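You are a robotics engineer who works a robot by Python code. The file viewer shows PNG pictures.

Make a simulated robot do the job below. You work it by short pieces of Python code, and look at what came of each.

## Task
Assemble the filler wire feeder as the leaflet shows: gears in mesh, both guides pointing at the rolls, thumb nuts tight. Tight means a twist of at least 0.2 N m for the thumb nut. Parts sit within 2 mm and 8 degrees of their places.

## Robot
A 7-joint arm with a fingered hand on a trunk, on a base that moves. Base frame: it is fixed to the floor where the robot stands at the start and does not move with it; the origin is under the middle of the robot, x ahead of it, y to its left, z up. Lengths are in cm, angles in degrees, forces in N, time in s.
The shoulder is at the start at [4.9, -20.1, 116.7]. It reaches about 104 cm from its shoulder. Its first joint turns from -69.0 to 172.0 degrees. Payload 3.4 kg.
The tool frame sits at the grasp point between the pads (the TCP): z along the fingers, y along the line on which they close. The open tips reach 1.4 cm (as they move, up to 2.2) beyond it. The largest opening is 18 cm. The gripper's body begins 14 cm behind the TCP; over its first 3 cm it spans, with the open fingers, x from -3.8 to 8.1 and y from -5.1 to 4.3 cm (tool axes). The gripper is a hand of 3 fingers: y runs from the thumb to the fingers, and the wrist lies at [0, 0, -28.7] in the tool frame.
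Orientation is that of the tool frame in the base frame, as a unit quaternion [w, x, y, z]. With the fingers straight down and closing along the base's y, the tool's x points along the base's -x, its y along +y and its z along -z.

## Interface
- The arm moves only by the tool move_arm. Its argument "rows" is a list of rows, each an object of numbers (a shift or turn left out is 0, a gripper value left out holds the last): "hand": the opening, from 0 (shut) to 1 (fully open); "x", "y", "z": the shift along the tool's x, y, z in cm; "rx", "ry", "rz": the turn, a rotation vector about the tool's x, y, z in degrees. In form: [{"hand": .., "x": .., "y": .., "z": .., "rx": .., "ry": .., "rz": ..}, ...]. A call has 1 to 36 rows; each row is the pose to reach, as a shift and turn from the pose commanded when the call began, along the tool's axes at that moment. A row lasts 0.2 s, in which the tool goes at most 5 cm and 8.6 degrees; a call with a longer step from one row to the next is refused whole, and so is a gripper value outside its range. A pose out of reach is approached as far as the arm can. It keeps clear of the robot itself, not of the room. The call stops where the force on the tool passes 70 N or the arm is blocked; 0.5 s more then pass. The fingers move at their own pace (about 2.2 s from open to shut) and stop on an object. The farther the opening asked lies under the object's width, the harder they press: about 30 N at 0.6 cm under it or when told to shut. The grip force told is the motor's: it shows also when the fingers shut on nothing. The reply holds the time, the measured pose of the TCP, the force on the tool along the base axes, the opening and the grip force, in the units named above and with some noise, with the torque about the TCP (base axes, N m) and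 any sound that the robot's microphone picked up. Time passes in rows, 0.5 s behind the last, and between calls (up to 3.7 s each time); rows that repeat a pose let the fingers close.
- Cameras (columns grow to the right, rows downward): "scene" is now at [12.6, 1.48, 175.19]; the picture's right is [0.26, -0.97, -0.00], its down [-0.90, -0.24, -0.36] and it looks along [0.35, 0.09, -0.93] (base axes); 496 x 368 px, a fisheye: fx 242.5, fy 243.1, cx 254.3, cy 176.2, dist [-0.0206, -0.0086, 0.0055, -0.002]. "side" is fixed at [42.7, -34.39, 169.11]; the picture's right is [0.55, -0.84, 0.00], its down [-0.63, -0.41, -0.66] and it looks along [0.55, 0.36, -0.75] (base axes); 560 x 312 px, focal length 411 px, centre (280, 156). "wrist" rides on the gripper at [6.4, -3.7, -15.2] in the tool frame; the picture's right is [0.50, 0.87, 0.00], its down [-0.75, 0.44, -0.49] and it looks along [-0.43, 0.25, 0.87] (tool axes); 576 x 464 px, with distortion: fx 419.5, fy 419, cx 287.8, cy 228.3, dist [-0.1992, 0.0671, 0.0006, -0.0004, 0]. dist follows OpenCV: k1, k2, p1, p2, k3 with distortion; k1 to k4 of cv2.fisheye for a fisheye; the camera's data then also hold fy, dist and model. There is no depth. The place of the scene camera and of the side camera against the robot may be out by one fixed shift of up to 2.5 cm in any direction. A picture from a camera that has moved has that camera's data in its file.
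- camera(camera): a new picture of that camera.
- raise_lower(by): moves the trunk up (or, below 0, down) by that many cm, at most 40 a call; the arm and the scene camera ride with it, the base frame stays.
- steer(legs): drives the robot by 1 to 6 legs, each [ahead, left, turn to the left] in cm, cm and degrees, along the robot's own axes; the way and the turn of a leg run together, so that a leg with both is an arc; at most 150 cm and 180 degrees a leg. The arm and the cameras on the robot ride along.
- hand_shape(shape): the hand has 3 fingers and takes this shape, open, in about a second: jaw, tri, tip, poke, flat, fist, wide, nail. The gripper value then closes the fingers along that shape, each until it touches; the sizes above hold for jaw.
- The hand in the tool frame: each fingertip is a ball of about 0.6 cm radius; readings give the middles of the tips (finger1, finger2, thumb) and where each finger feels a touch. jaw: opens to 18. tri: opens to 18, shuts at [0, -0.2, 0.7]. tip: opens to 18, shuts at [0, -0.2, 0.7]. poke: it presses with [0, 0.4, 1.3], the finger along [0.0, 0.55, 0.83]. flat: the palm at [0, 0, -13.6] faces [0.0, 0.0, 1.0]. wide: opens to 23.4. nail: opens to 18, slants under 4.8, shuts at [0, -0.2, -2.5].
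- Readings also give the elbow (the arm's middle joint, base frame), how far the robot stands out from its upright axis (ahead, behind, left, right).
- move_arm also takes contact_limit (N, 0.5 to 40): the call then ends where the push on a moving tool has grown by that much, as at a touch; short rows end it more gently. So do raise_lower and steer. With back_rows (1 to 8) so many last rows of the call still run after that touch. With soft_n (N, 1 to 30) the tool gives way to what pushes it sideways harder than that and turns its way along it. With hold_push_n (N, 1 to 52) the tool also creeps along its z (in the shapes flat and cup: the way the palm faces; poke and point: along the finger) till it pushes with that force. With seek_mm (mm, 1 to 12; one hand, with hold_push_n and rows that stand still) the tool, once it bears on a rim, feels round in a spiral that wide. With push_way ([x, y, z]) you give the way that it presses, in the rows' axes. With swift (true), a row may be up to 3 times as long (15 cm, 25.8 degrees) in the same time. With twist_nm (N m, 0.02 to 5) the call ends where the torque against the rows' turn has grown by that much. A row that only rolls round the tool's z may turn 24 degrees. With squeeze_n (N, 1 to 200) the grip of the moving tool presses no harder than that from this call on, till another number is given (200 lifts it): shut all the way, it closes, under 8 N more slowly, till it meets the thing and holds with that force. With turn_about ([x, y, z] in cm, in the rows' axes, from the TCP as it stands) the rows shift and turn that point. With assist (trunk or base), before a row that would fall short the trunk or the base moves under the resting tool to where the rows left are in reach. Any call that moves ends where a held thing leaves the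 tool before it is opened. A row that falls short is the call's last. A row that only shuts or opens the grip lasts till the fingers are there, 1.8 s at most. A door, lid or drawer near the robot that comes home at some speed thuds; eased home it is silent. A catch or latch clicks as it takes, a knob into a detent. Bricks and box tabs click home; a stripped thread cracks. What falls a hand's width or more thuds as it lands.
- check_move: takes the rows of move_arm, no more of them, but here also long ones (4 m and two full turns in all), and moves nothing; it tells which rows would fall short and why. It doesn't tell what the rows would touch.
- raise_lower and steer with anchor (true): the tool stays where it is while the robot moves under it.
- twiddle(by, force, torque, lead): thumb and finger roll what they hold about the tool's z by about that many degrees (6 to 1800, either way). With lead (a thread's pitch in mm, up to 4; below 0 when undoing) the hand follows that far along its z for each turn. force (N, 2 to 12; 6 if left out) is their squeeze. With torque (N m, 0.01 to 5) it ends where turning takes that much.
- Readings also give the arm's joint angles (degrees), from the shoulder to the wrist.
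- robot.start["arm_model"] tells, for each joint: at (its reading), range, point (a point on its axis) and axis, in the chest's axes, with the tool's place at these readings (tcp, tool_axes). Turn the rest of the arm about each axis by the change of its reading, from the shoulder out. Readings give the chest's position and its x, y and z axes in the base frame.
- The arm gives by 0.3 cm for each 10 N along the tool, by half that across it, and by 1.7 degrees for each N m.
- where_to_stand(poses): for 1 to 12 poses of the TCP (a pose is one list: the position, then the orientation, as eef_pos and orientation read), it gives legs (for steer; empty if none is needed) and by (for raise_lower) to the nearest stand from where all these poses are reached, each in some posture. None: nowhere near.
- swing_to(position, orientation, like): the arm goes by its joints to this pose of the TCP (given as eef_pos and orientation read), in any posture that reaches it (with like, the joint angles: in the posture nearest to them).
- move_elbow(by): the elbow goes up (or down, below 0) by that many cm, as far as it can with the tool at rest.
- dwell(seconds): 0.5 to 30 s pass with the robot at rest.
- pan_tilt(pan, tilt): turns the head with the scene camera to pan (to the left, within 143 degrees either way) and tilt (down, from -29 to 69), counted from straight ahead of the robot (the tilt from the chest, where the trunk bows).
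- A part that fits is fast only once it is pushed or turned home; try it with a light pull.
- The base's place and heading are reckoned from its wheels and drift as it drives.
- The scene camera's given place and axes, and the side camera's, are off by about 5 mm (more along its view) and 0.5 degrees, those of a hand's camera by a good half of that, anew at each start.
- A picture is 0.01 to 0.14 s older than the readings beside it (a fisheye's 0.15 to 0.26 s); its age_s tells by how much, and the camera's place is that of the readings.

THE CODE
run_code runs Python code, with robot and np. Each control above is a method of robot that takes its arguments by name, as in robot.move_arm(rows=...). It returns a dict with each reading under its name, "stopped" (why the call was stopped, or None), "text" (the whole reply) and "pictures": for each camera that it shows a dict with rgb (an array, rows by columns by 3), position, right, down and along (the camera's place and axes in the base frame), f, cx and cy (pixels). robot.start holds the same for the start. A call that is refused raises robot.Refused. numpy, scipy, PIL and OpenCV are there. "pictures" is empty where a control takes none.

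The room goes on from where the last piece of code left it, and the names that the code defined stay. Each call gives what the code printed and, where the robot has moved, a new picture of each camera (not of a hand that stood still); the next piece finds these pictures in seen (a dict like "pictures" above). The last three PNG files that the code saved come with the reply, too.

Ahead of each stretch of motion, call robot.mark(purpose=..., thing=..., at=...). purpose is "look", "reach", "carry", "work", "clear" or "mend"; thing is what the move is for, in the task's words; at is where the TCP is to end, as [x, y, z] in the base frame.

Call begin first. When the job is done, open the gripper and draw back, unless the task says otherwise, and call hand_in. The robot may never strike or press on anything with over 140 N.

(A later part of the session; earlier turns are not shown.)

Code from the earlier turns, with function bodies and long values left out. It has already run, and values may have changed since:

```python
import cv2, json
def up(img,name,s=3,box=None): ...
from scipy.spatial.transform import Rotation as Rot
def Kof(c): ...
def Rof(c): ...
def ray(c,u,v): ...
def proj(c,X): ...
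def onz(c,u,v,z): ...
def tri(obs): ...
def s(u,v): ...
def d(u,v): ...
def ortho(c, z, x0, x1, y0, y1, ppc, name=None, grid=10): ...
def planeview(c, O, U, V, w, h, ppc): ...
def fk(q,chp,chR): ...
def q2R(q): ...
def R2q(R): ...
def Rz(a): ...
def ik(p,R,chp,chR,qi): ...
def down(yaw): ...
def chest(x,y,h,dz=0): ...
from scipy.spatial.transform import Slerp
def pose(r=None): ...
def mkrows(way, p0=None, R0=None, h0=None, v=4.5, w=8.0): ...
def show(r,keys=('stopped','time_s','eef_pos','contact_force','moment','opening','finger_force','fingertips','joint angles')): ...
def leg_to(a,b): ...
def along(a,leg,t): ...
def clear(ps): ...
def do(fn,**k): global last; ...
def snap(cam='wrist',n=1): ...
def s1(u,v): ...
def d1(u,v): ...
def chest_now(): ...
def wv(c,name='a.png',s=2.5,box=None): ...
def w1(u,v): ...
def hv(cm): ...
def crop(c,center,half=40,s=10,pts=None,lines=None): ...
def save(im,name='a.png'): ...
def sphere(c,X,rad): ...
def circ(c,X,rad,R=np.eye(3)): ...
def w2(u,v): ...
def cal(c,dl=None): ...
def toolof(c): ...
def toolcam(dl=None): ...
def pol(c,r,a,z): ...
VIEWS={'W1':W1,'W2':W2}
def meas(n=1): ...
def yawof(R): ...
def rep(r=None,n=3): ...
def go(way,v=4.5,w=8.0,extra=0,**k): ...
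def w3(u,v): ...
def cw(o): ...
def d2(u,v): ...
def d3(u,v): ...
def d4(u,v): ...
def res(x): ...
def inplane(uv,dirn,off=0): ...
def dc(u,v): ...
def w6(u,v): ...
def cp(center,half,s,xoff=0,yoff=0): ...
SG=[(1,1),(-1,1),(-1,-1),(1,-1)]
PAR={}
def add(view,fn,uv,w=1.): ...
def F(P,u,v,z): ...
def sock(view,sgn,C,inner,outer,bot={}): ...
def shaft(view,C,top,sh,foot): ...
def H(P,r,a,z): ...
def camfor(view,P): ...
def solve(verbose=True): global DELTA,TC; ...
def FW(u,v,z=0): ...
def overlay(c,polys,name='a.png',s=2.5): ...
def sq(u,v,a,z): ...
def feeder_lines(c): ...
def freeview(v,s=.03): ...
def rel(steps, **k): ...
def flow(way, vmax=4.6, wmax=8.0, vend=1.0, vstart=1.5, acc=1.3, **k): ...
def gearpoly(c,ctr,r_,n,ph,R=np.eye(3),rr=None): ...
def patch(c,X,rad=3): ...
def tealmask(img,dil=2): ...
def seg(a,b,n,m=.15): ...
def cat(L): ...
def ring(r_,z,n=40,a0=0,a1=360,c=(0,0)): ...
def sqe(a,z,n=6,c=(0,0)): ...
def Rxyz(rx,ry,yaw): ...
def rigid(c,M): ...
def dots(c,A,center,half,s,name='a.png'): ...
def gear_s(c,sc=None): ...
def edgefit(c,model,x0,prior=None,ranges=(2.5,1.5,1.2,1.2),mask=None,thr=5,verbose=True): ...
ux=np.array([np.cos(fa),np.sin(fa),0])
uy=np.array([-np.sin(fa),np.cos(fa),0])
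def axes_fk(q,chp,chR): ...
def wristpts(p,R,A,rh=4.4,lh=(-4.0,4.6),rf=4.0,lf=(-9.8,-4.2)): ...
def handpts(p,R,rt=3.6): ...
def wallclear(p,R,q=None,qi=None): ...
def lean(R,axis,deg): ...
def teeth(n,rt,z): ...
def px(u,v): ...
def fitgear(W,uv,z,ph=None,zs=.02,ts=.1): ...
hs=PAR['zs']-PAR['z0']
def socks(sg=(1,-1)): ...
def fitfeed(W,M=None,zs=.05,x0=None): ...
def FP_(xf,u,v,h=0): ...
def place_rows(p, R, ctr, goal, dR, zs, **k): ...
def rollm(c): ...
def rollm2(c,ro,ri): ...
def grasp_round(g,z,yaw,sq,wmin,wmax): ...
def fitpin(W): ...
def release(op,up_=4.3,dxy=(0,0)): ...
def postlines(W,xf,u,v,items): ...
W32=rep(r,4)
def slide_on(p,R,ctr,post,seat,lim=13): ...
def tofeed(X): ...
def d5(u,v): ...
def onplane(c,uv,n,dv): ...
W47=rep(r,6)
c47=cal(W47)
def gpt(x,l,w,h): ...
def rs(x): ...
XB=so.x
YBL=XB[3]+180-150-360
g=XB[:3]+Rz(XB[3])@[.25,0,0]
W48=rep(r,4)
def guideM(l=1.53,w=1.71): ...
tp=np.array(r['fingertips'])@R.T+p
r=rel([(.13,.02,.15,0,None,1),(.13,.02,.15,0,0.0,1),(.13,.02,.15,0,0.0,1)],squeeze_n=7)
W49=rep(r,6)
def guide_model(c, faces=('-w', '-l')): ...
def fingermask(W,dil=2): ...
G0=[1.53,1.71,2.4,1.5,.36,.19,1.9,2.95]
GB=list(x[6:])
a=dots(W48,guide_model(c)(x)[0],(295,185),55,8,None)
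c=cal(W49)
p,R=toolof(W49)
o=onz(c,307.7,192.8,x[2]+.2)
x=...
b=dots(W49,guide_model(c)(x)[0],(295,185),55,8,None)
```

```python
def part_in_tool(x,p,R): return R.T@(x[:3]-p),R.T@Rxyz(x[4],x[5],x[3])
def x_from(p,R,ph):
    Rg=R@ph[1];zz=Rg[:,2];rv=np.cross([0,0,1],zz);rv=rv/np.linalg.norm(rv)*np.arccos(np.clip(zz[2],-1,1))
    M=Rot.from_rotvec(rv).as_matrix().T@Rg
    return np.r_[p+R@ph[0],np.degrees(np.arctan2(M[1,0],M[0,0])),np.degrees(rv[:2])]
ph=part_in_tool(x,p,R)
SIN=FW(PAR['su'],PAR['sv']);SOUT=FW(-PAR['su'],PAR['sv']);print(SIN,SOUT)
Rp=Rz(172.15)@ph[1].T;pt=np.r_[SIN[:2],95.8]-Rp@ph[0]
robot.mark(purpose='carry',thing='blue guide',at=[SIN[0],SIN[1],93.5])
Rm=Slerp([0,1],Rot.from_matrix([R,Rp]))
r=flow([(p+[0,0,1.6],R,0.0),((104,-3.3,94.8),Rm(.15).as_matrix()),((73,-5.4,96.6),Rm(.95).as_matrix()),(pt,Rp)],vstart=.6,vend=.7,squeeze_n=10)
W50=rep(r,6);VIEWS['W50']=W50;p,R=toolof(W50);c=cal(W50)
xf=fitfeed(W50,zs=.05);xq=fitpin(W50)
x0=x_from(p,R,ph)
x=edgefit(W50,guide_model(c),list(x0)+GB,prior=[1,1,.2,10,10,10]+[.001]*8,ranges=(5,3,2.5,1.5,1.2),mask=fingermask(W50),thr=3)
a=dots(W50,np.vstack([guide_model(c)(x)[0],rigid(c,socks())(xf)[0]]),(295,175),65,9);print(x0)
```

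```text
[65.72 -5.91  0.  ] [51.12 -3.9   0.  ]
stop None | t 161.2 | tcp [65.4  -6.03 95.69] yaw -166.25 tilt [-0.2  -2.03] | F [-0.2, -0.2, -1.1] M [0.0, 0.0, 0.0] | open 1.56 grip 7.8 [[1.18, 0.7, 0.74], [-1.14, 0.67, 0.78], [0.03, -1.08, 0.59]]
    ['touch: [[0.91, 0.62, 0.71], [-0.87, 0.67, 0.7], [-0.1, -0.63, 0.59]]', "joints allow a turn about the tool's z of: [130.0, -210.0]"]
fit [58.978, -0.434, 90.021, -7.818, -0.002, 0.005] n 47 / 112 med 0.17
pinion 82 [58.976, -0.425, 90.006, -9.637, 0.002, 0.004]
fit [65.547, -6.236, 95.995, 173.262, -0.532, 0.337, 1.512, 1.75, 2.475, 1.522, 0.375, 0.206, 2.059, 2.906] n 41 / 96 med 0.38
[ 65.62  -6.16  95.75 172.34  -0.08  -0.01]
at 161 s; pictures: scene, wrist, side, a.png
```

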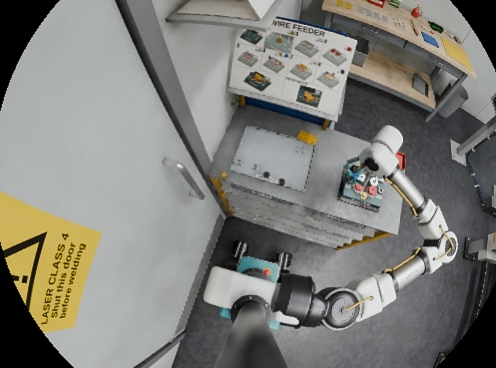

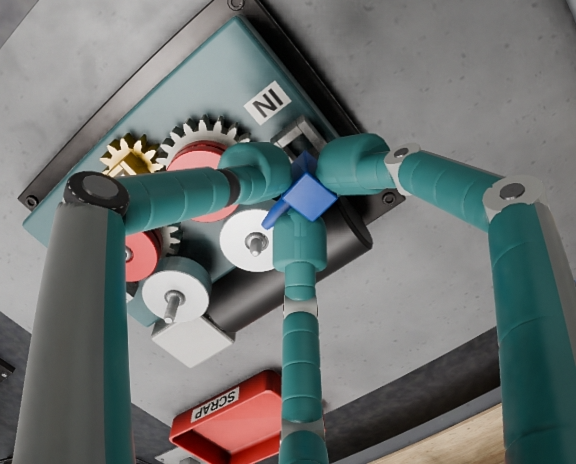

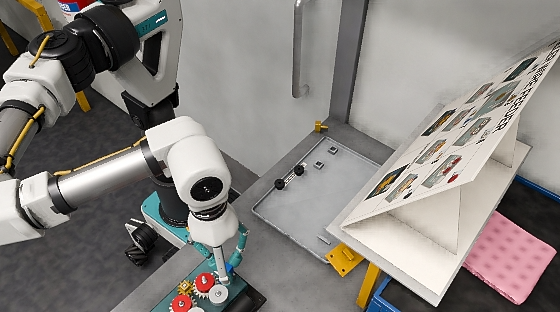

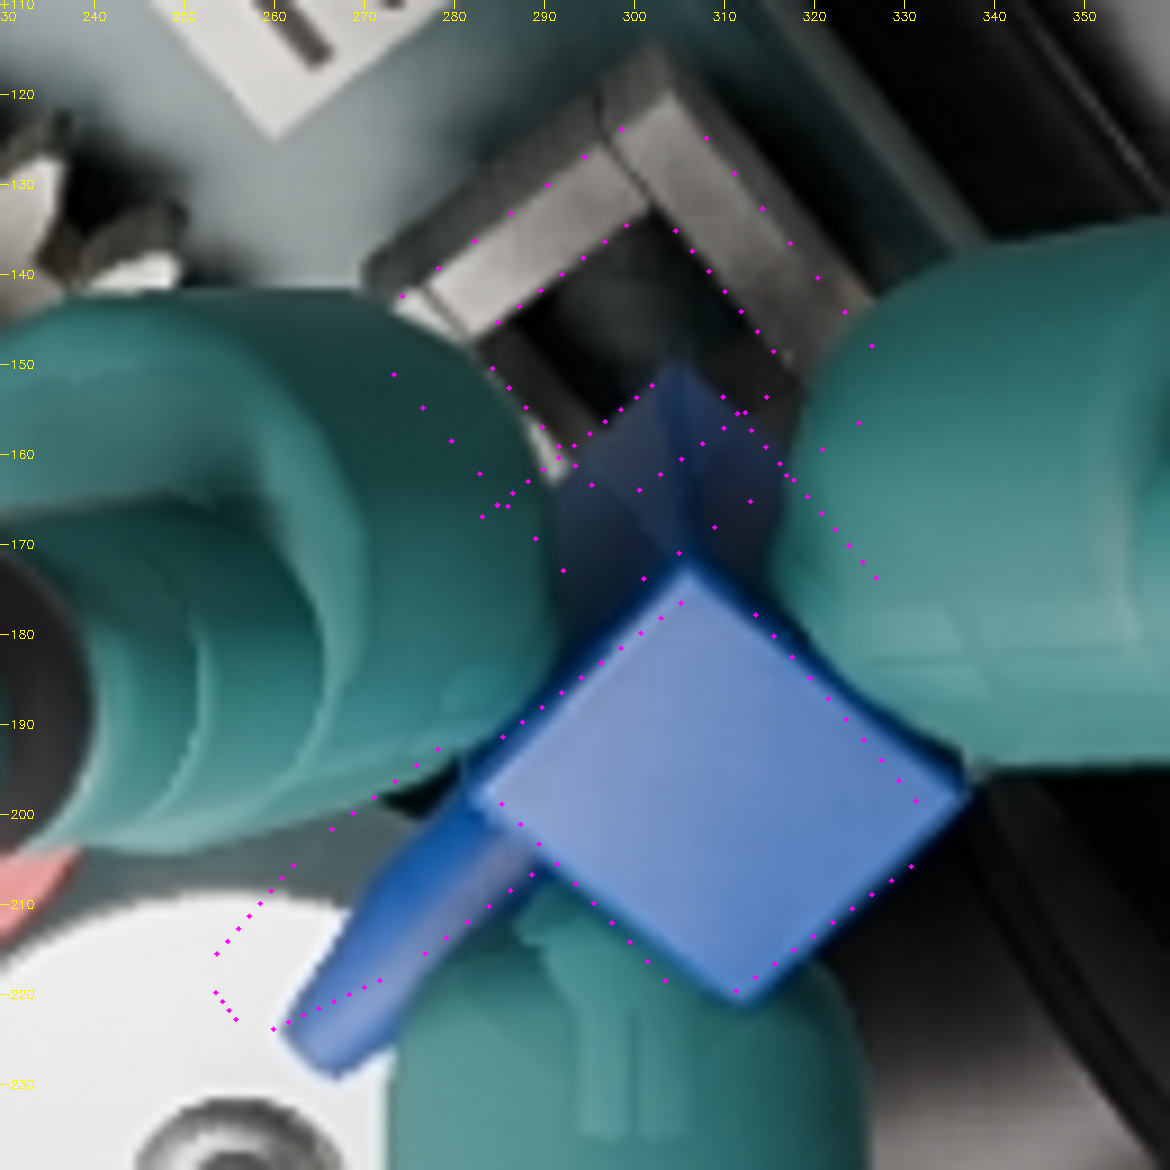

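```python
def fitguide(W,x0,G,faces=('-w','-l'),dy=(0,),zs=.2):
    c=cal(W);best=None;m=fingermask(W)
    for a in dy:
        for t in ((0,0),(2.5,0),(-2.5,0),(0,2.5),(0,-2.5)):
            xi=np.array(list(x0[:6])+list(G));xi[3]+=a;xi[4:6]+=t
            x=edgefit(W,guide_model(c,faces),xi,prior=[1,1,zs,10,10,10]+[.001]*8,ranges=(4,2.5,1.5,1.2),mask=m,thr=3,verbose=False)
            sc=np.sum(np.abs(np.nan_to_num(edgefit.e,nan=9))<.45)
            if best is None or sc>best[0]: best=(sc,x)
    print('guide',best[0],best[1][:6].round(2).tolist());return best[1]
o=onz(c,309.5,197,x0[2]);x=fitguide(W50,[*o,183,0,0],GB,dy=(-2,0,2))
a=dots(W50,guide_model(c)(x)[0],(295,185),55,10)
def tenon(x,h=3.6): return x[:3]+Rxyz(x[4],x[5],x[3])@[0,0,-h]
print(tenon(x),FP_(xf,PAR['su'],PAR['sv'],hs),x[:3]-p)
```

```text
guide 50 [65.58, -6.26, 95.96, 182.19, -1.76, 0.07]
[65.57 -6.37 92.37] [65.65 -5.98 91.16] [ 0.18 -0.24  0.28]
at 161 s; pictures: a.png
```

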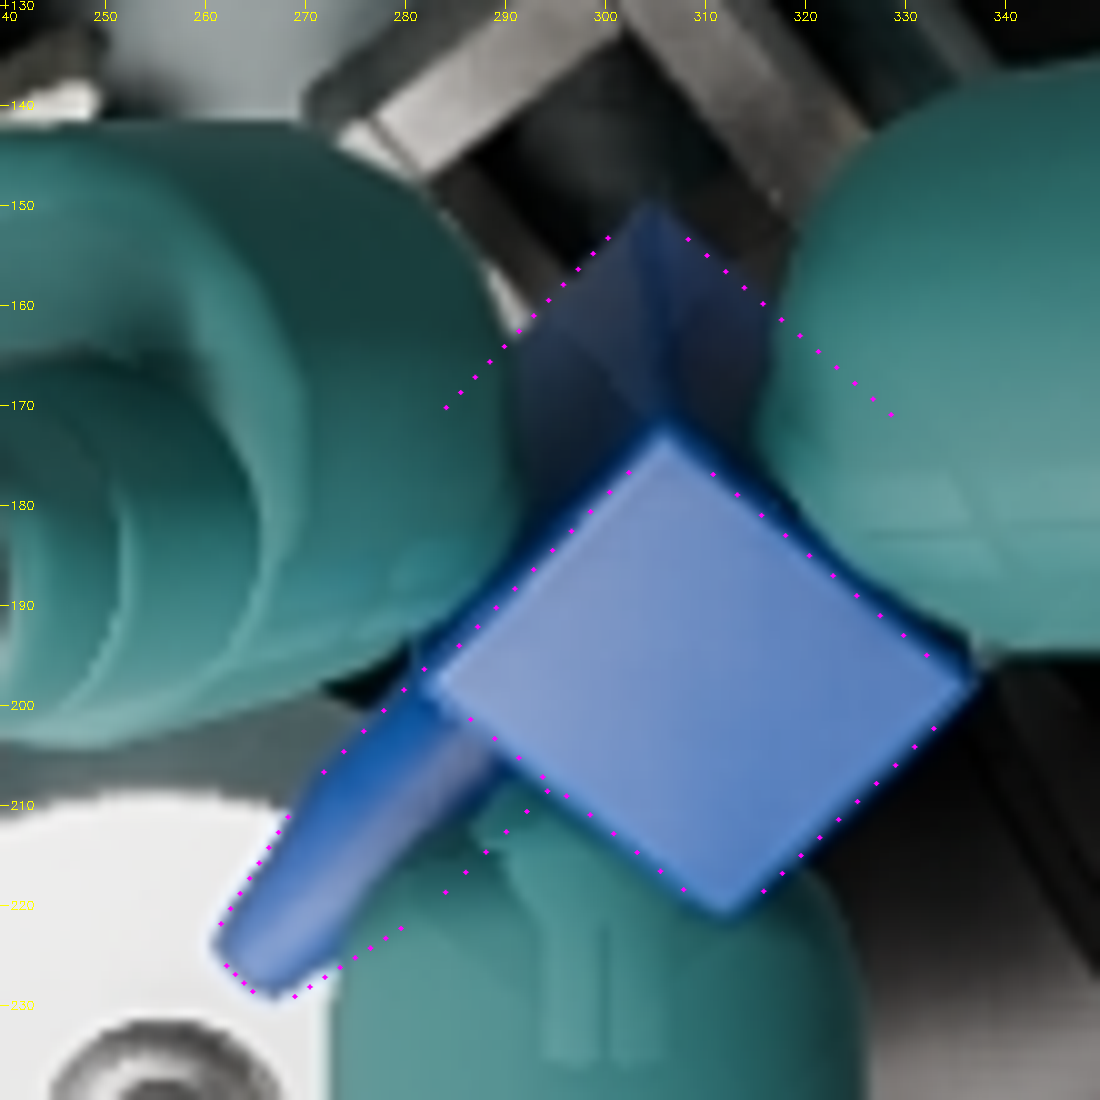

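```python
def part_to(p,R,x,goal,head,zs,h=3.6,**k):
    Rg=Rxyz(x[4],x[5],x[3]);dR=Rz(head)@Rg.T
    return place_rows(p,R,tenon(x,h),goal,dR,zs,**k)
ph=part_in_tool(x,p,R)
sk=FP_(xf,PAR['su'],PAR['sv'],hs)
r=part_to(p,R,x,sk,180+xf[3],[(91.9,.3),(91.55,.25)],contact_limit=4)
W51=rep(r,6);VIEWS['W51']=W51;p,R=toolof(W51);c=cal(W51)
xf=edgefit(W51,rigid(c,socks()),[59.0,-.4,90.02,-7.83,0,0],prior=[1,1,.02,.05,.05,.05],ranges=(5,3,2,1.2),mask=fingermask(W51,0));xq=fitpin(W51)
x=fitguide(W51,x_from(p,R,ph),GB,dy=(0,3,6))
sk=FP_(xf,PAR['su'],PAR['sv'],hs);print(tenon(x),sk,x[:3]-p)
a=dots(W51,np.vstack([guide_model(c)(x)[0],rigid(c,socks())(xf)[0]]),(295,175),65,9)
```

```text
stop None | t 162.7 | tcp [65.59 -5.56 94.87] yaw -176.21 tilt [-0.03 -0.44] | F [0.3, 0.7, 0.5] M [-0.02, -0.02, -0.03] | open 1.68 grip 9.4 [[1.14, 0.71, 0.58], [-1.14, 0.67, 0.78], [-0.03, -1.0, 0.65]]
    ['touch: [[0.85, 0.56, 0.64], [-0.7, 0.76, 0.55], [-0.12, -0.55, 0.6]]', "joints allow a turn about the tool's z of: [120.0, -220.0]"]
fit [59.078, -0.252, 90.025, -7.802, 0.0, 0.013] n 76 / 112 med 0.07
pinion 37 [59.092, -0.297, 90.0, -11.041, 0.001, -0.0]
guide 50 [65.78, -5.87, 95.3, 173.87, 2.17, -1.42]
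[65.87 -5.73 91.7 ] [65.75 -5.79 91.17] [ 0.19 -0.31  0.43]
at 163 s; pictures: scene, wrist, side, a.png
```

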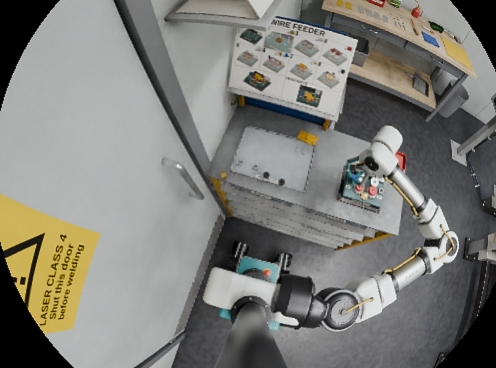

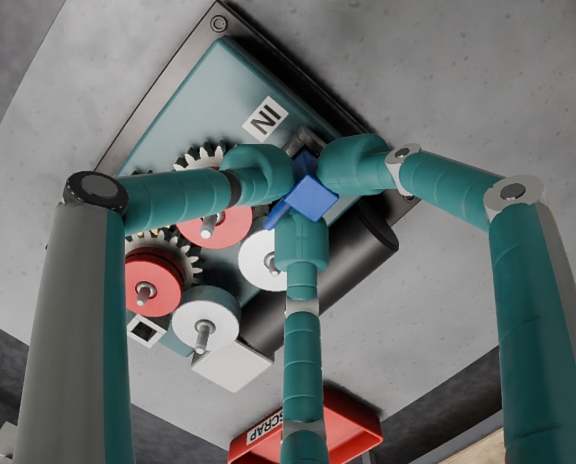

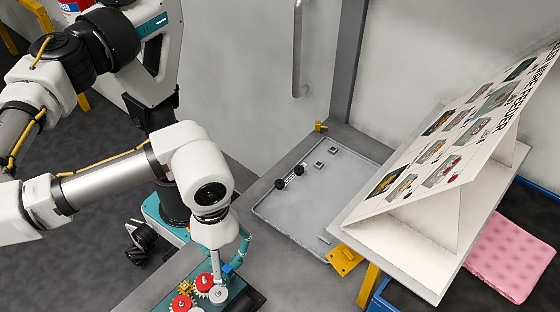

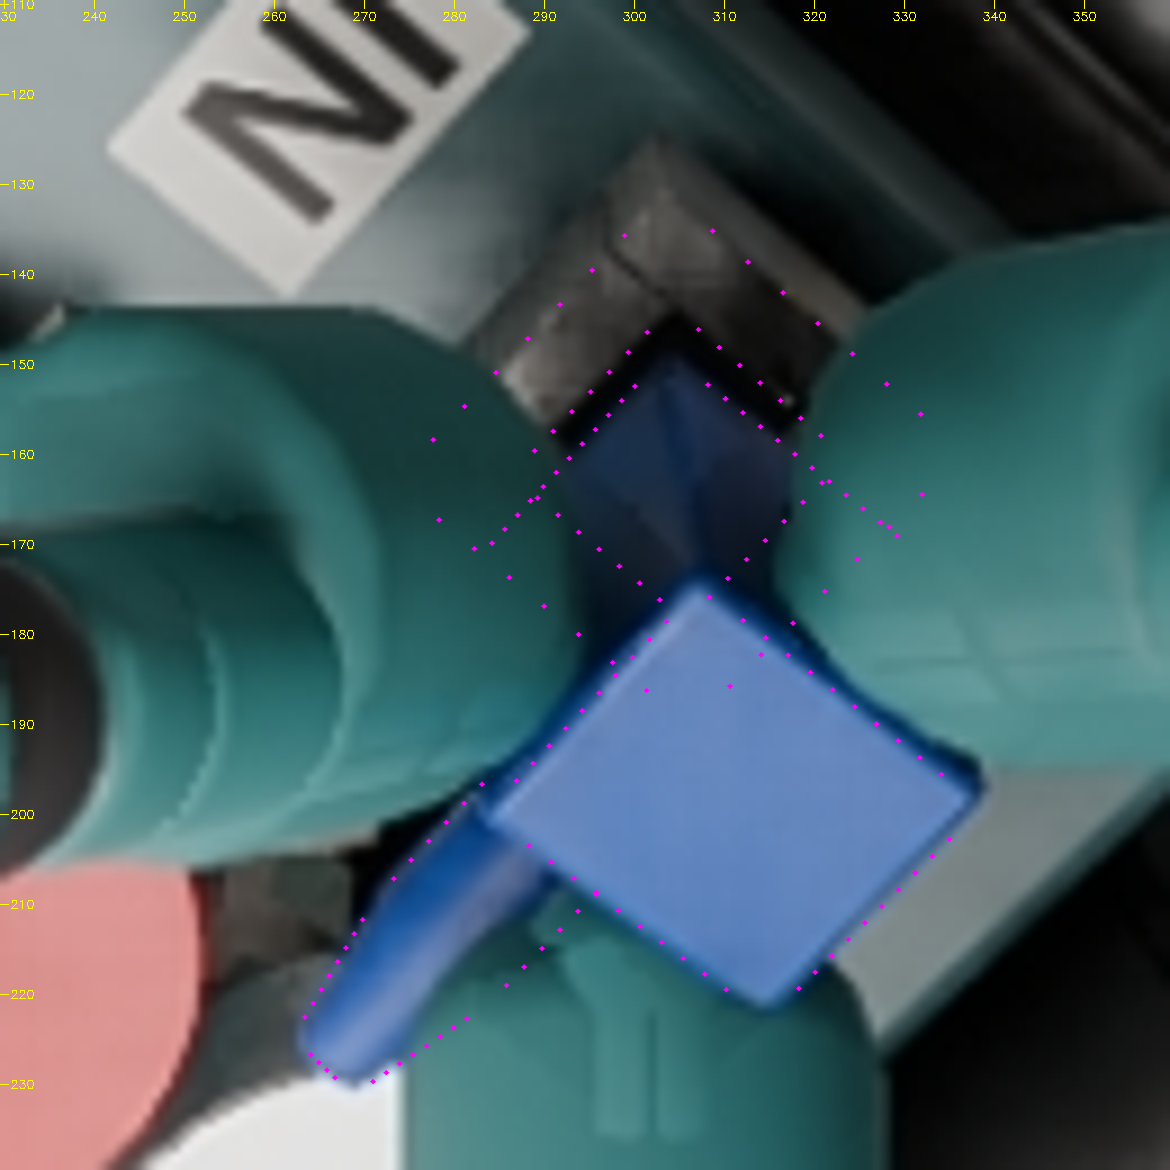

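```python
ph=part_in_tool(x,p,R)
goal=sk+np.array([.04,.02,0])
r=part_to(p,R,x,goal,180+xf[3]-.4,[(91.5,.2),(90.7,.16),(89.85,.22)],contact_limit=7)
W52=rep(r,6);VIEWS['W52']=W52;p,R=toolof(W52);c=cal(W52)
xf=edgefit(W52,rigid(c,socks()),[59.0,-.4,90.02,-7.83,0,0],prior=[1,1,.02,.05,.05,.05],ranges=(5,3,2,1.2),mask=fingermask(W52,0))
x=fitguide(W52,x_from(p,R,ph),GB,dy=(0,3,-3))
sk=FP_(xf,PAR['su'],PAR['sv'],hs);print(tenon(x),sk,x[:3]-p)
a=dots(W52,np.vstack([guide_model(c)(x)[0],rigid(c,socks())(xf)[0]]),(295,175),65,9)
```

```text
stop stopped in row 6: the force on the tool changed by as much as was asked; the commanded pose now lies on the row's line, as far along as the tool got | t 164.4 | tcp [65.56 -5.5  94.58] yaw -178.34 tilt [-1.5  -2.59] | F [0.7, 0.3, 0.3] M [0.02, -0.08, 0.0] | open 1.61 grip 9.1 [[1.14, 0.71, 0.58], [-1.14, 0.67, 0.78], [-0.03, -1.0, 0.65]]
    ['touch: [[0.89, 0.63, 0.7], [-0.82, 0.85, 0.67], [-0.16, -0.55, 0.66]]', "joints allow a turn about the tool's z of: [110.0, -220.0]", "stopped in row 6: the force on the tool changed by as much as was asked; the commanded pose now lies on the row's line, as far along as the tool got"]
fit [59.003, -0.307, 90.009, -7.821, 0.005, -0.013] n 79 / 112 med 0.08
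guide 51 [65.63, -5.86, 94.76, 173.47, 2.45, -0.81]
[65.68 -5.7  91.17] [65.68 -5.85 91.15] [ 0.08 -0.35  0.18]
at 164 s; pictures: scene, wrist, side, a.png
```

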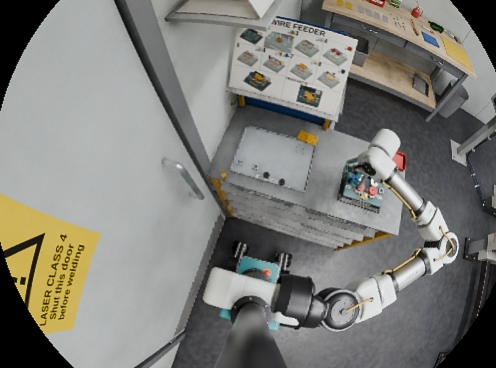

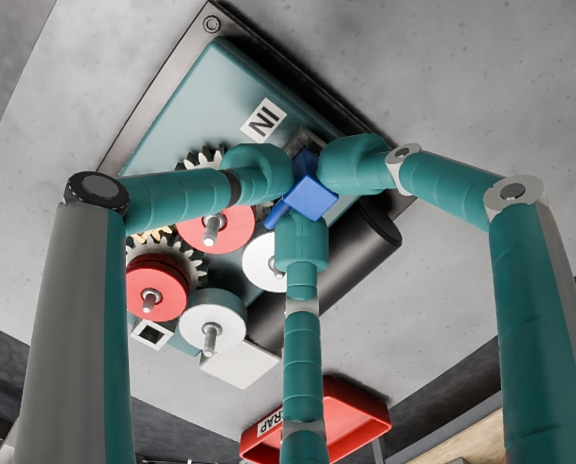

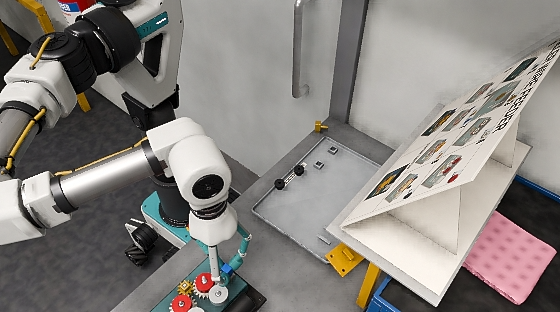

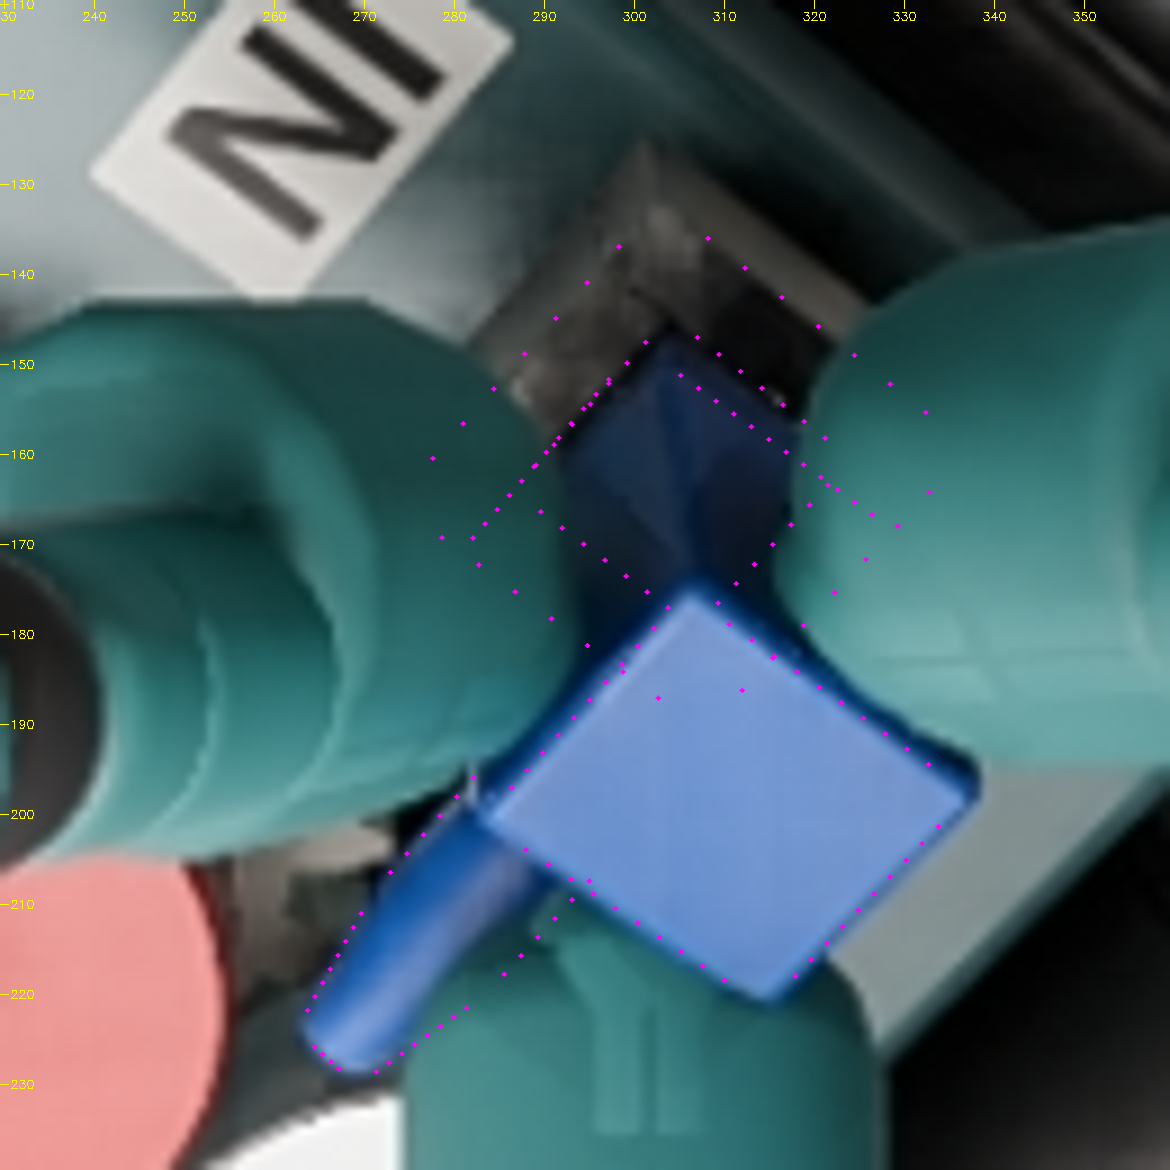

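```python
def bright(W,g=.5):
    W2_=dict(W);W2_['rgb']=(255*(W['rgb']/255.)**g).astype(np.uint8);return W2_
W52=snap('wrist',12);Wb=bright(W52);c=cal(W52)
m=fingermask(W52)
def fitguide(W,x0,G,faces=('-w','-l'),dy=(0,),zs=.2):
    c=cal(W);best=None;m=fingermask(W);Wb=bright(W,.55)
    for a in dy:
        for t in ((0,0),(2.5,0),(-2.5,0),(0,2.5),(0,-2.5)):
            xi=np.array(list(x0[:6])+list(G));xi[3]+=a;xi[4:6]+=t
            x=edgefit(Wb,guide_model(c,faces),xi,prior=[1,1,zs,10,10,10]+[.001]*8,ranges=(3,2,1.5,1.2),mask=m,thr=3,verbose=False)
            sc=np.sum(np.abs(np.nan_to_num(edgefit.e,nan=9))<.45)
            if best is None or sc>best[0]: best=(sc,x)
    print('guide',best[0],best[1][:6].round(2).tolist());return best[1]
x=fitguide(W52,[x[0],x[1],94.75,x[3],x[4],-2],GB,zs=.03)
print(tenon(x),sk)
def tenon_lines(c,x,a=1.2):
    R=Rxyz(x[4],x[5],x[3]);return [proj(c,[x[:3]+R@[i*a/2,j*a/2,-3.6] for i,j in SG+SG[:1]])]
save(np.hstack([crop(Wb,(303,170),40,11),crop(Wb,(303,170),40,11,pts=np.vstack([guide_model(c)(x)[0],rigid(c,socks())(xf)[0]]),lines=tenon_lines(c,x))]))
```

```text
guide 47 [65.64, -5.85, 94.76, 173.29, 2.02, -0.63]
[65.68 -5.72 91.16] [65.68 -5.85 91.15]
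at 164 s; pictures: a.png
```

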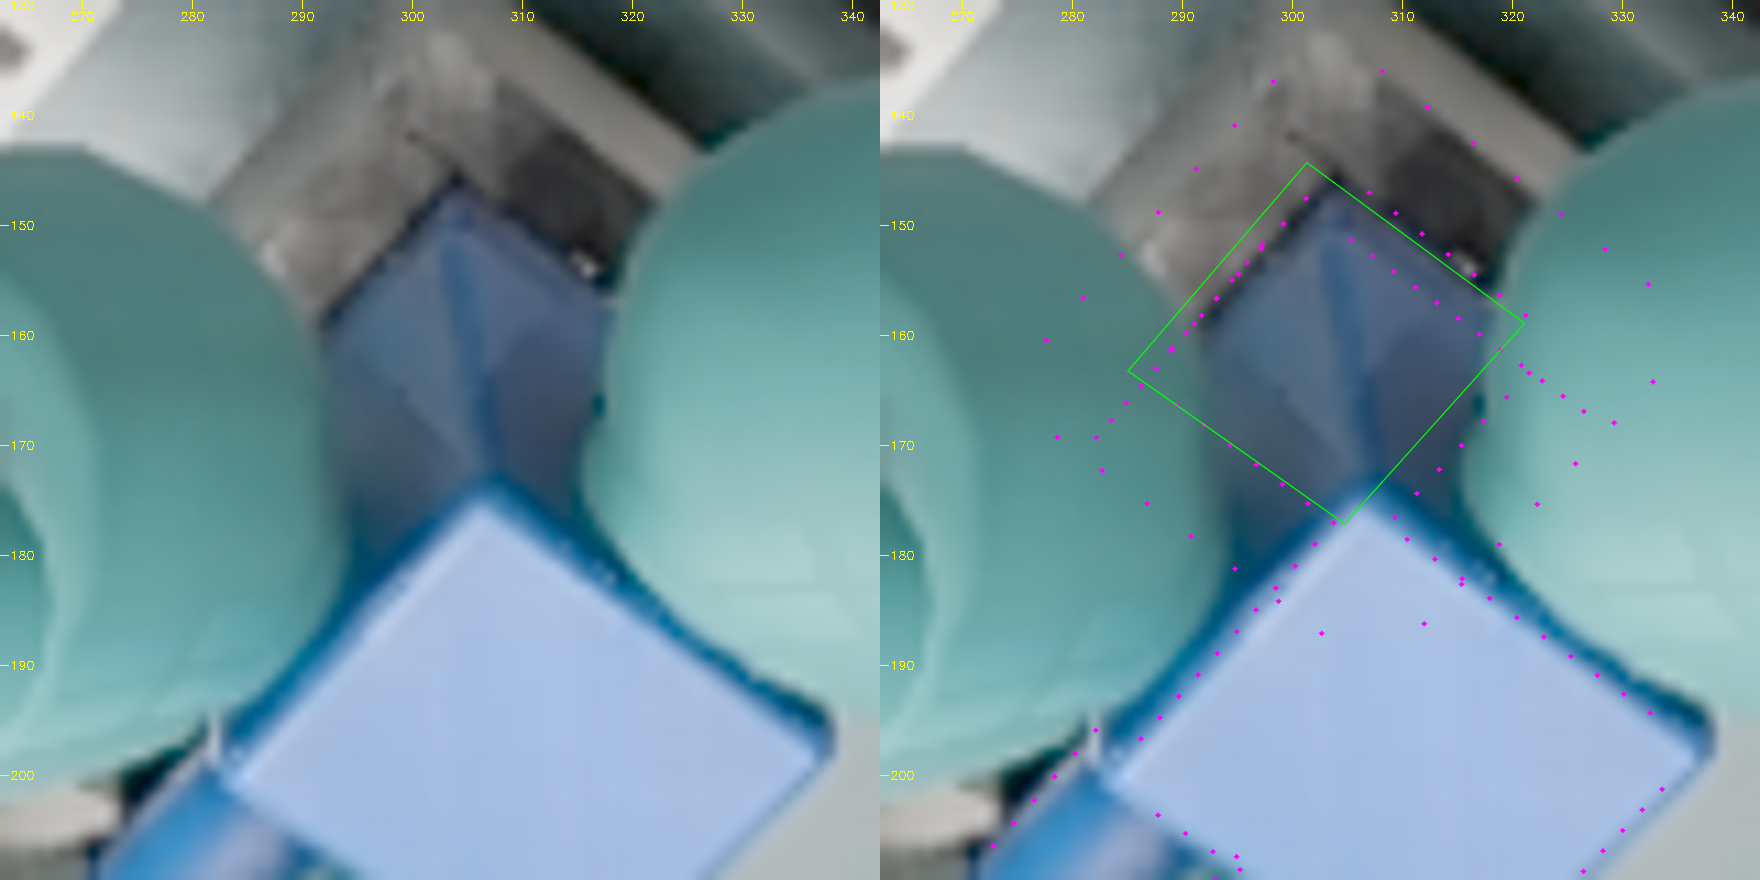

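```python
ims=[]
for nm,W in VIEWS.items():
    if nm in('W0',) or int(nm[1:])>48: continue
    c_=cal(W);X=np.array([108.35,-3.5,87.3])
    d_=X-c_['position'];uv=proj(c_,X)[0]
    if d_@c_['along']/np.linalg.norm(d_)>.72 and 10<uv[0]<566 and 10<uv[1]<454:
        im=crop(bright(W,.7),uv+[0,4],22,9);cv2.putText(im,nm,(150,390),0,.8,(255,0,255),2);ims.append(im)
print(len(ims))
while len(ims)%4: ims.append(np.zeros_like(ims[0]))
save(np.vstack([np.hstack(ims[i:i+4]) for i in range(0,len(ims),4)]))
```

```text
7
at 164 s; pictures: a.png
```

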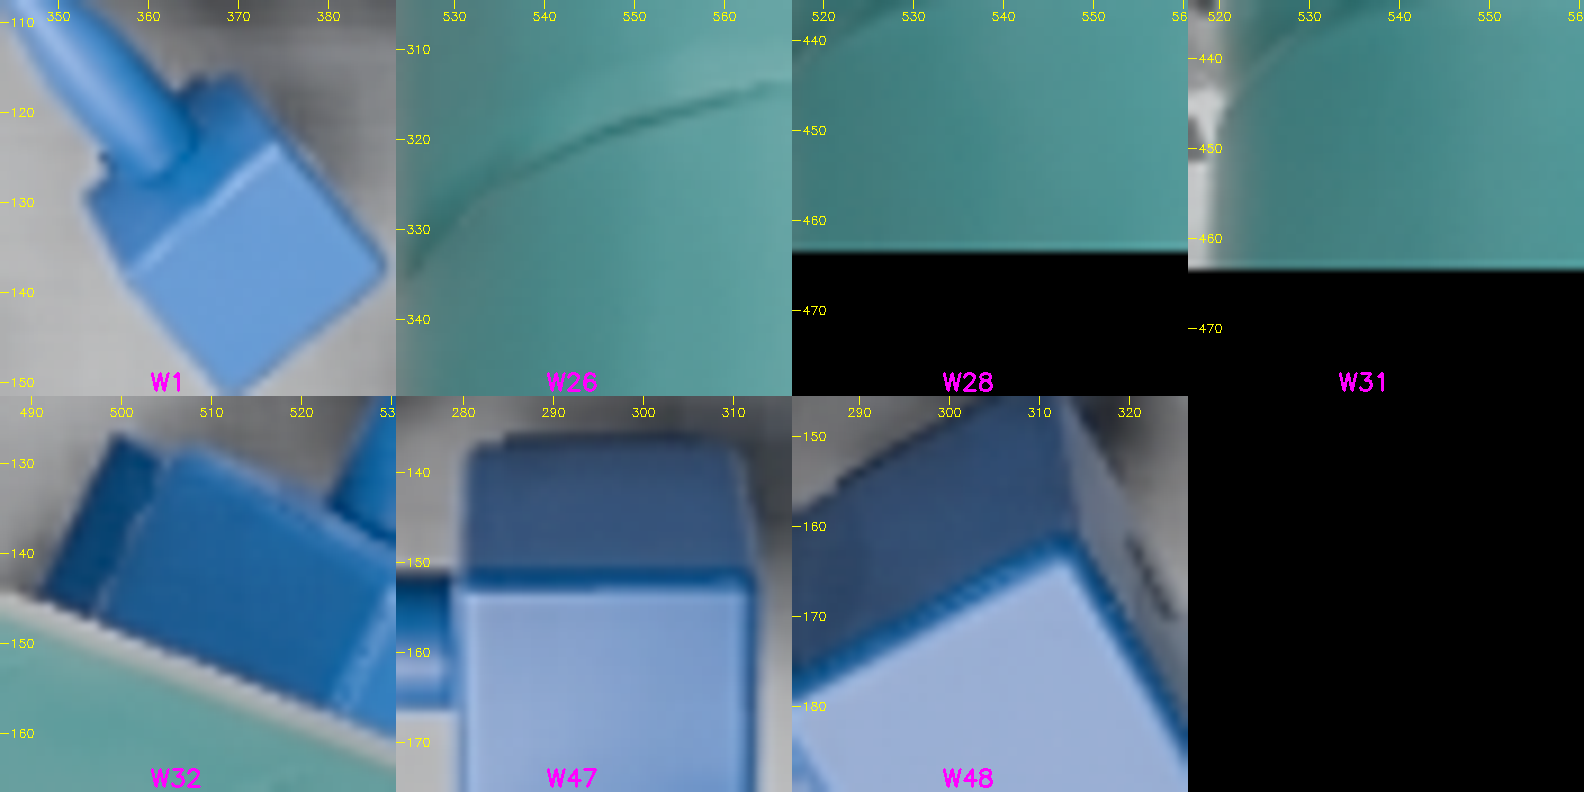

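```python
c32=cal(W32)
def gl(c,x,L=1.51,Wd=1.73,H=2.45,a=1.2,T=3.6):
    R=Rxyz(x[4],x[5],x[3]);P_=lambda l,w,h:x[:3]+R@[l,w,h];out=[]
    for (l,w,h) in((L,Wd,0),(L,Wd,-H),(a,a,-T)): out.append(proj(c,[P_(i*l/2,j*w/2,h) for i,j in SG+SG[:1]]))
    for i,j in SG: out+=[proj(c,[P_(i*L/2,j*Wd/2,0),P_(i*L/2,j*Wd/2,-H)]),proj(c,[P_(i*a/2,j*a/2,-H),P_(i*a/2,j*a/2,-T)])]
    return out
xx=np.array([108.45,-3.45,90.12,127,0,0])
a=crop(bright(W32,.7),(515,140),30,14,lines=gl(c32,xx))
b=crop(bright(W47,.6),(296,155),30,14,lines=gl(c47,np.array([108.38,-3.49,90.15,127,0,0])))
save(np.hstack([a,b]))
```

```text
at 164 s; pictures: a.png
```

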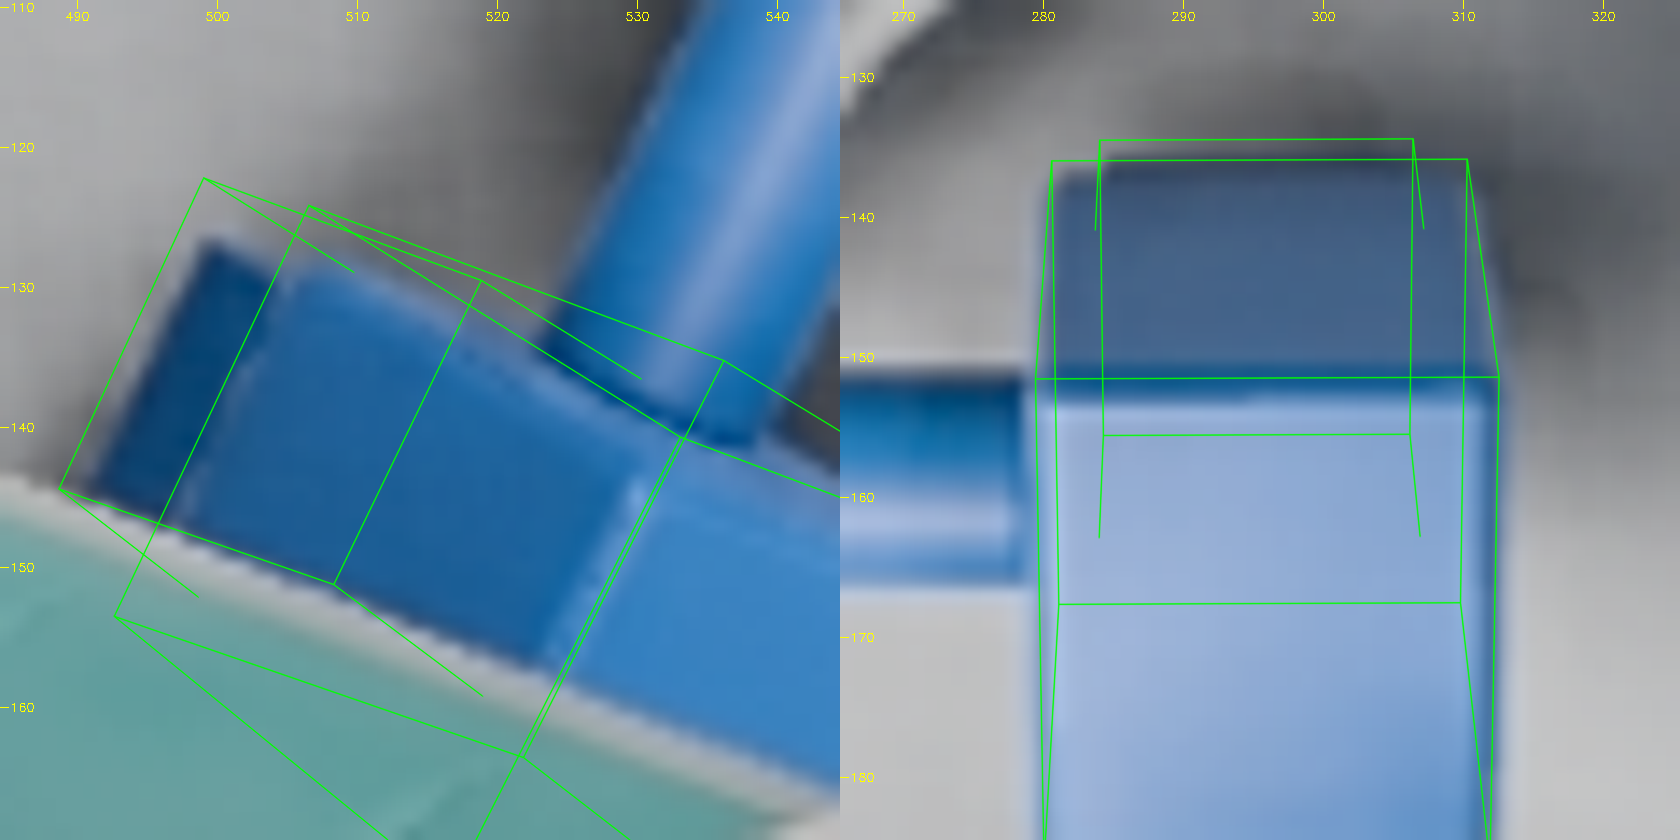

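```python
robot.mark(purpose='work',thing='blue guide',at=[65.6,-5.5,93.5])
def lean_slide(tb,dirv,leand=2.0,dist=.24,dyaw=0,push=3,hold=4,n=6):
    c,(p,R)=meas(1);dirv=np.array(dirv,float);dirv/=np.linalg.norm(dirv)
    dR=Rot.from_rotvec(np.cross([0,0,1],dirv)*np.radians(leand)).as_matrix()@Rz(dyaw)
    p1=tb+dR@(p-tb);R1=dR@R
    way=[(p1,R1,None,.08),(p1+dirv*dist,R1,None,dist/n+1e-4)]
    rows=mkrows(way,p,R);rows+=[dict(rows[-1]) for _ in range(hold)]
    return do('move_arm',rows=rows,hold_push_n=push)
r=lean_slide(sk,ux+uy,dyaw=-1.0)
W53=rep(r,8);VIEWS['W53']=W53;p,R=toolof(W53);c=cal(W53)
xf=edgefit(W53,rigid(c,socks()),[59.0,-.35,90.02,-7.83,0,0],prior=[1,1,.02,.05,.05,.05],ranges=(5,3,2,1.2),mask=fingermask(W53,0))
save(crop(bright(W53,.6),(295,175),65,9,pts=rigid(c,socks())(xf)[0]))
```

```text
stop None | t 167.4 | tcp [65.6  -5.32 93.63] yaw -179.42 tilt [-3.31 -3.34] | F [0.9, 0.1, 2.6] M [0.02, 0.02, -0.03] | open 1.58 grip 10.1 [[1.14, 0.71, 0.58], [-1.16, 0.7, 0.65], [-0.03, -1.0, 0.65]]
    ['mean force: [0.03, -0.2, 1.57]', 'touch: [[0.77, 0.62, 0.73], [-0.89, 0.72, 0.79], [-0.11, -0.51, 0.63]]', "joints allow a turn about the tool's z of: [110.0, -230.0]"]
fit [58.876, -0.242, 90.031, -7.848, -0.003, 0.011] n 65 / 112 med 0.07
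at 167 s; pictures: scene, wrist, side, a.png
```

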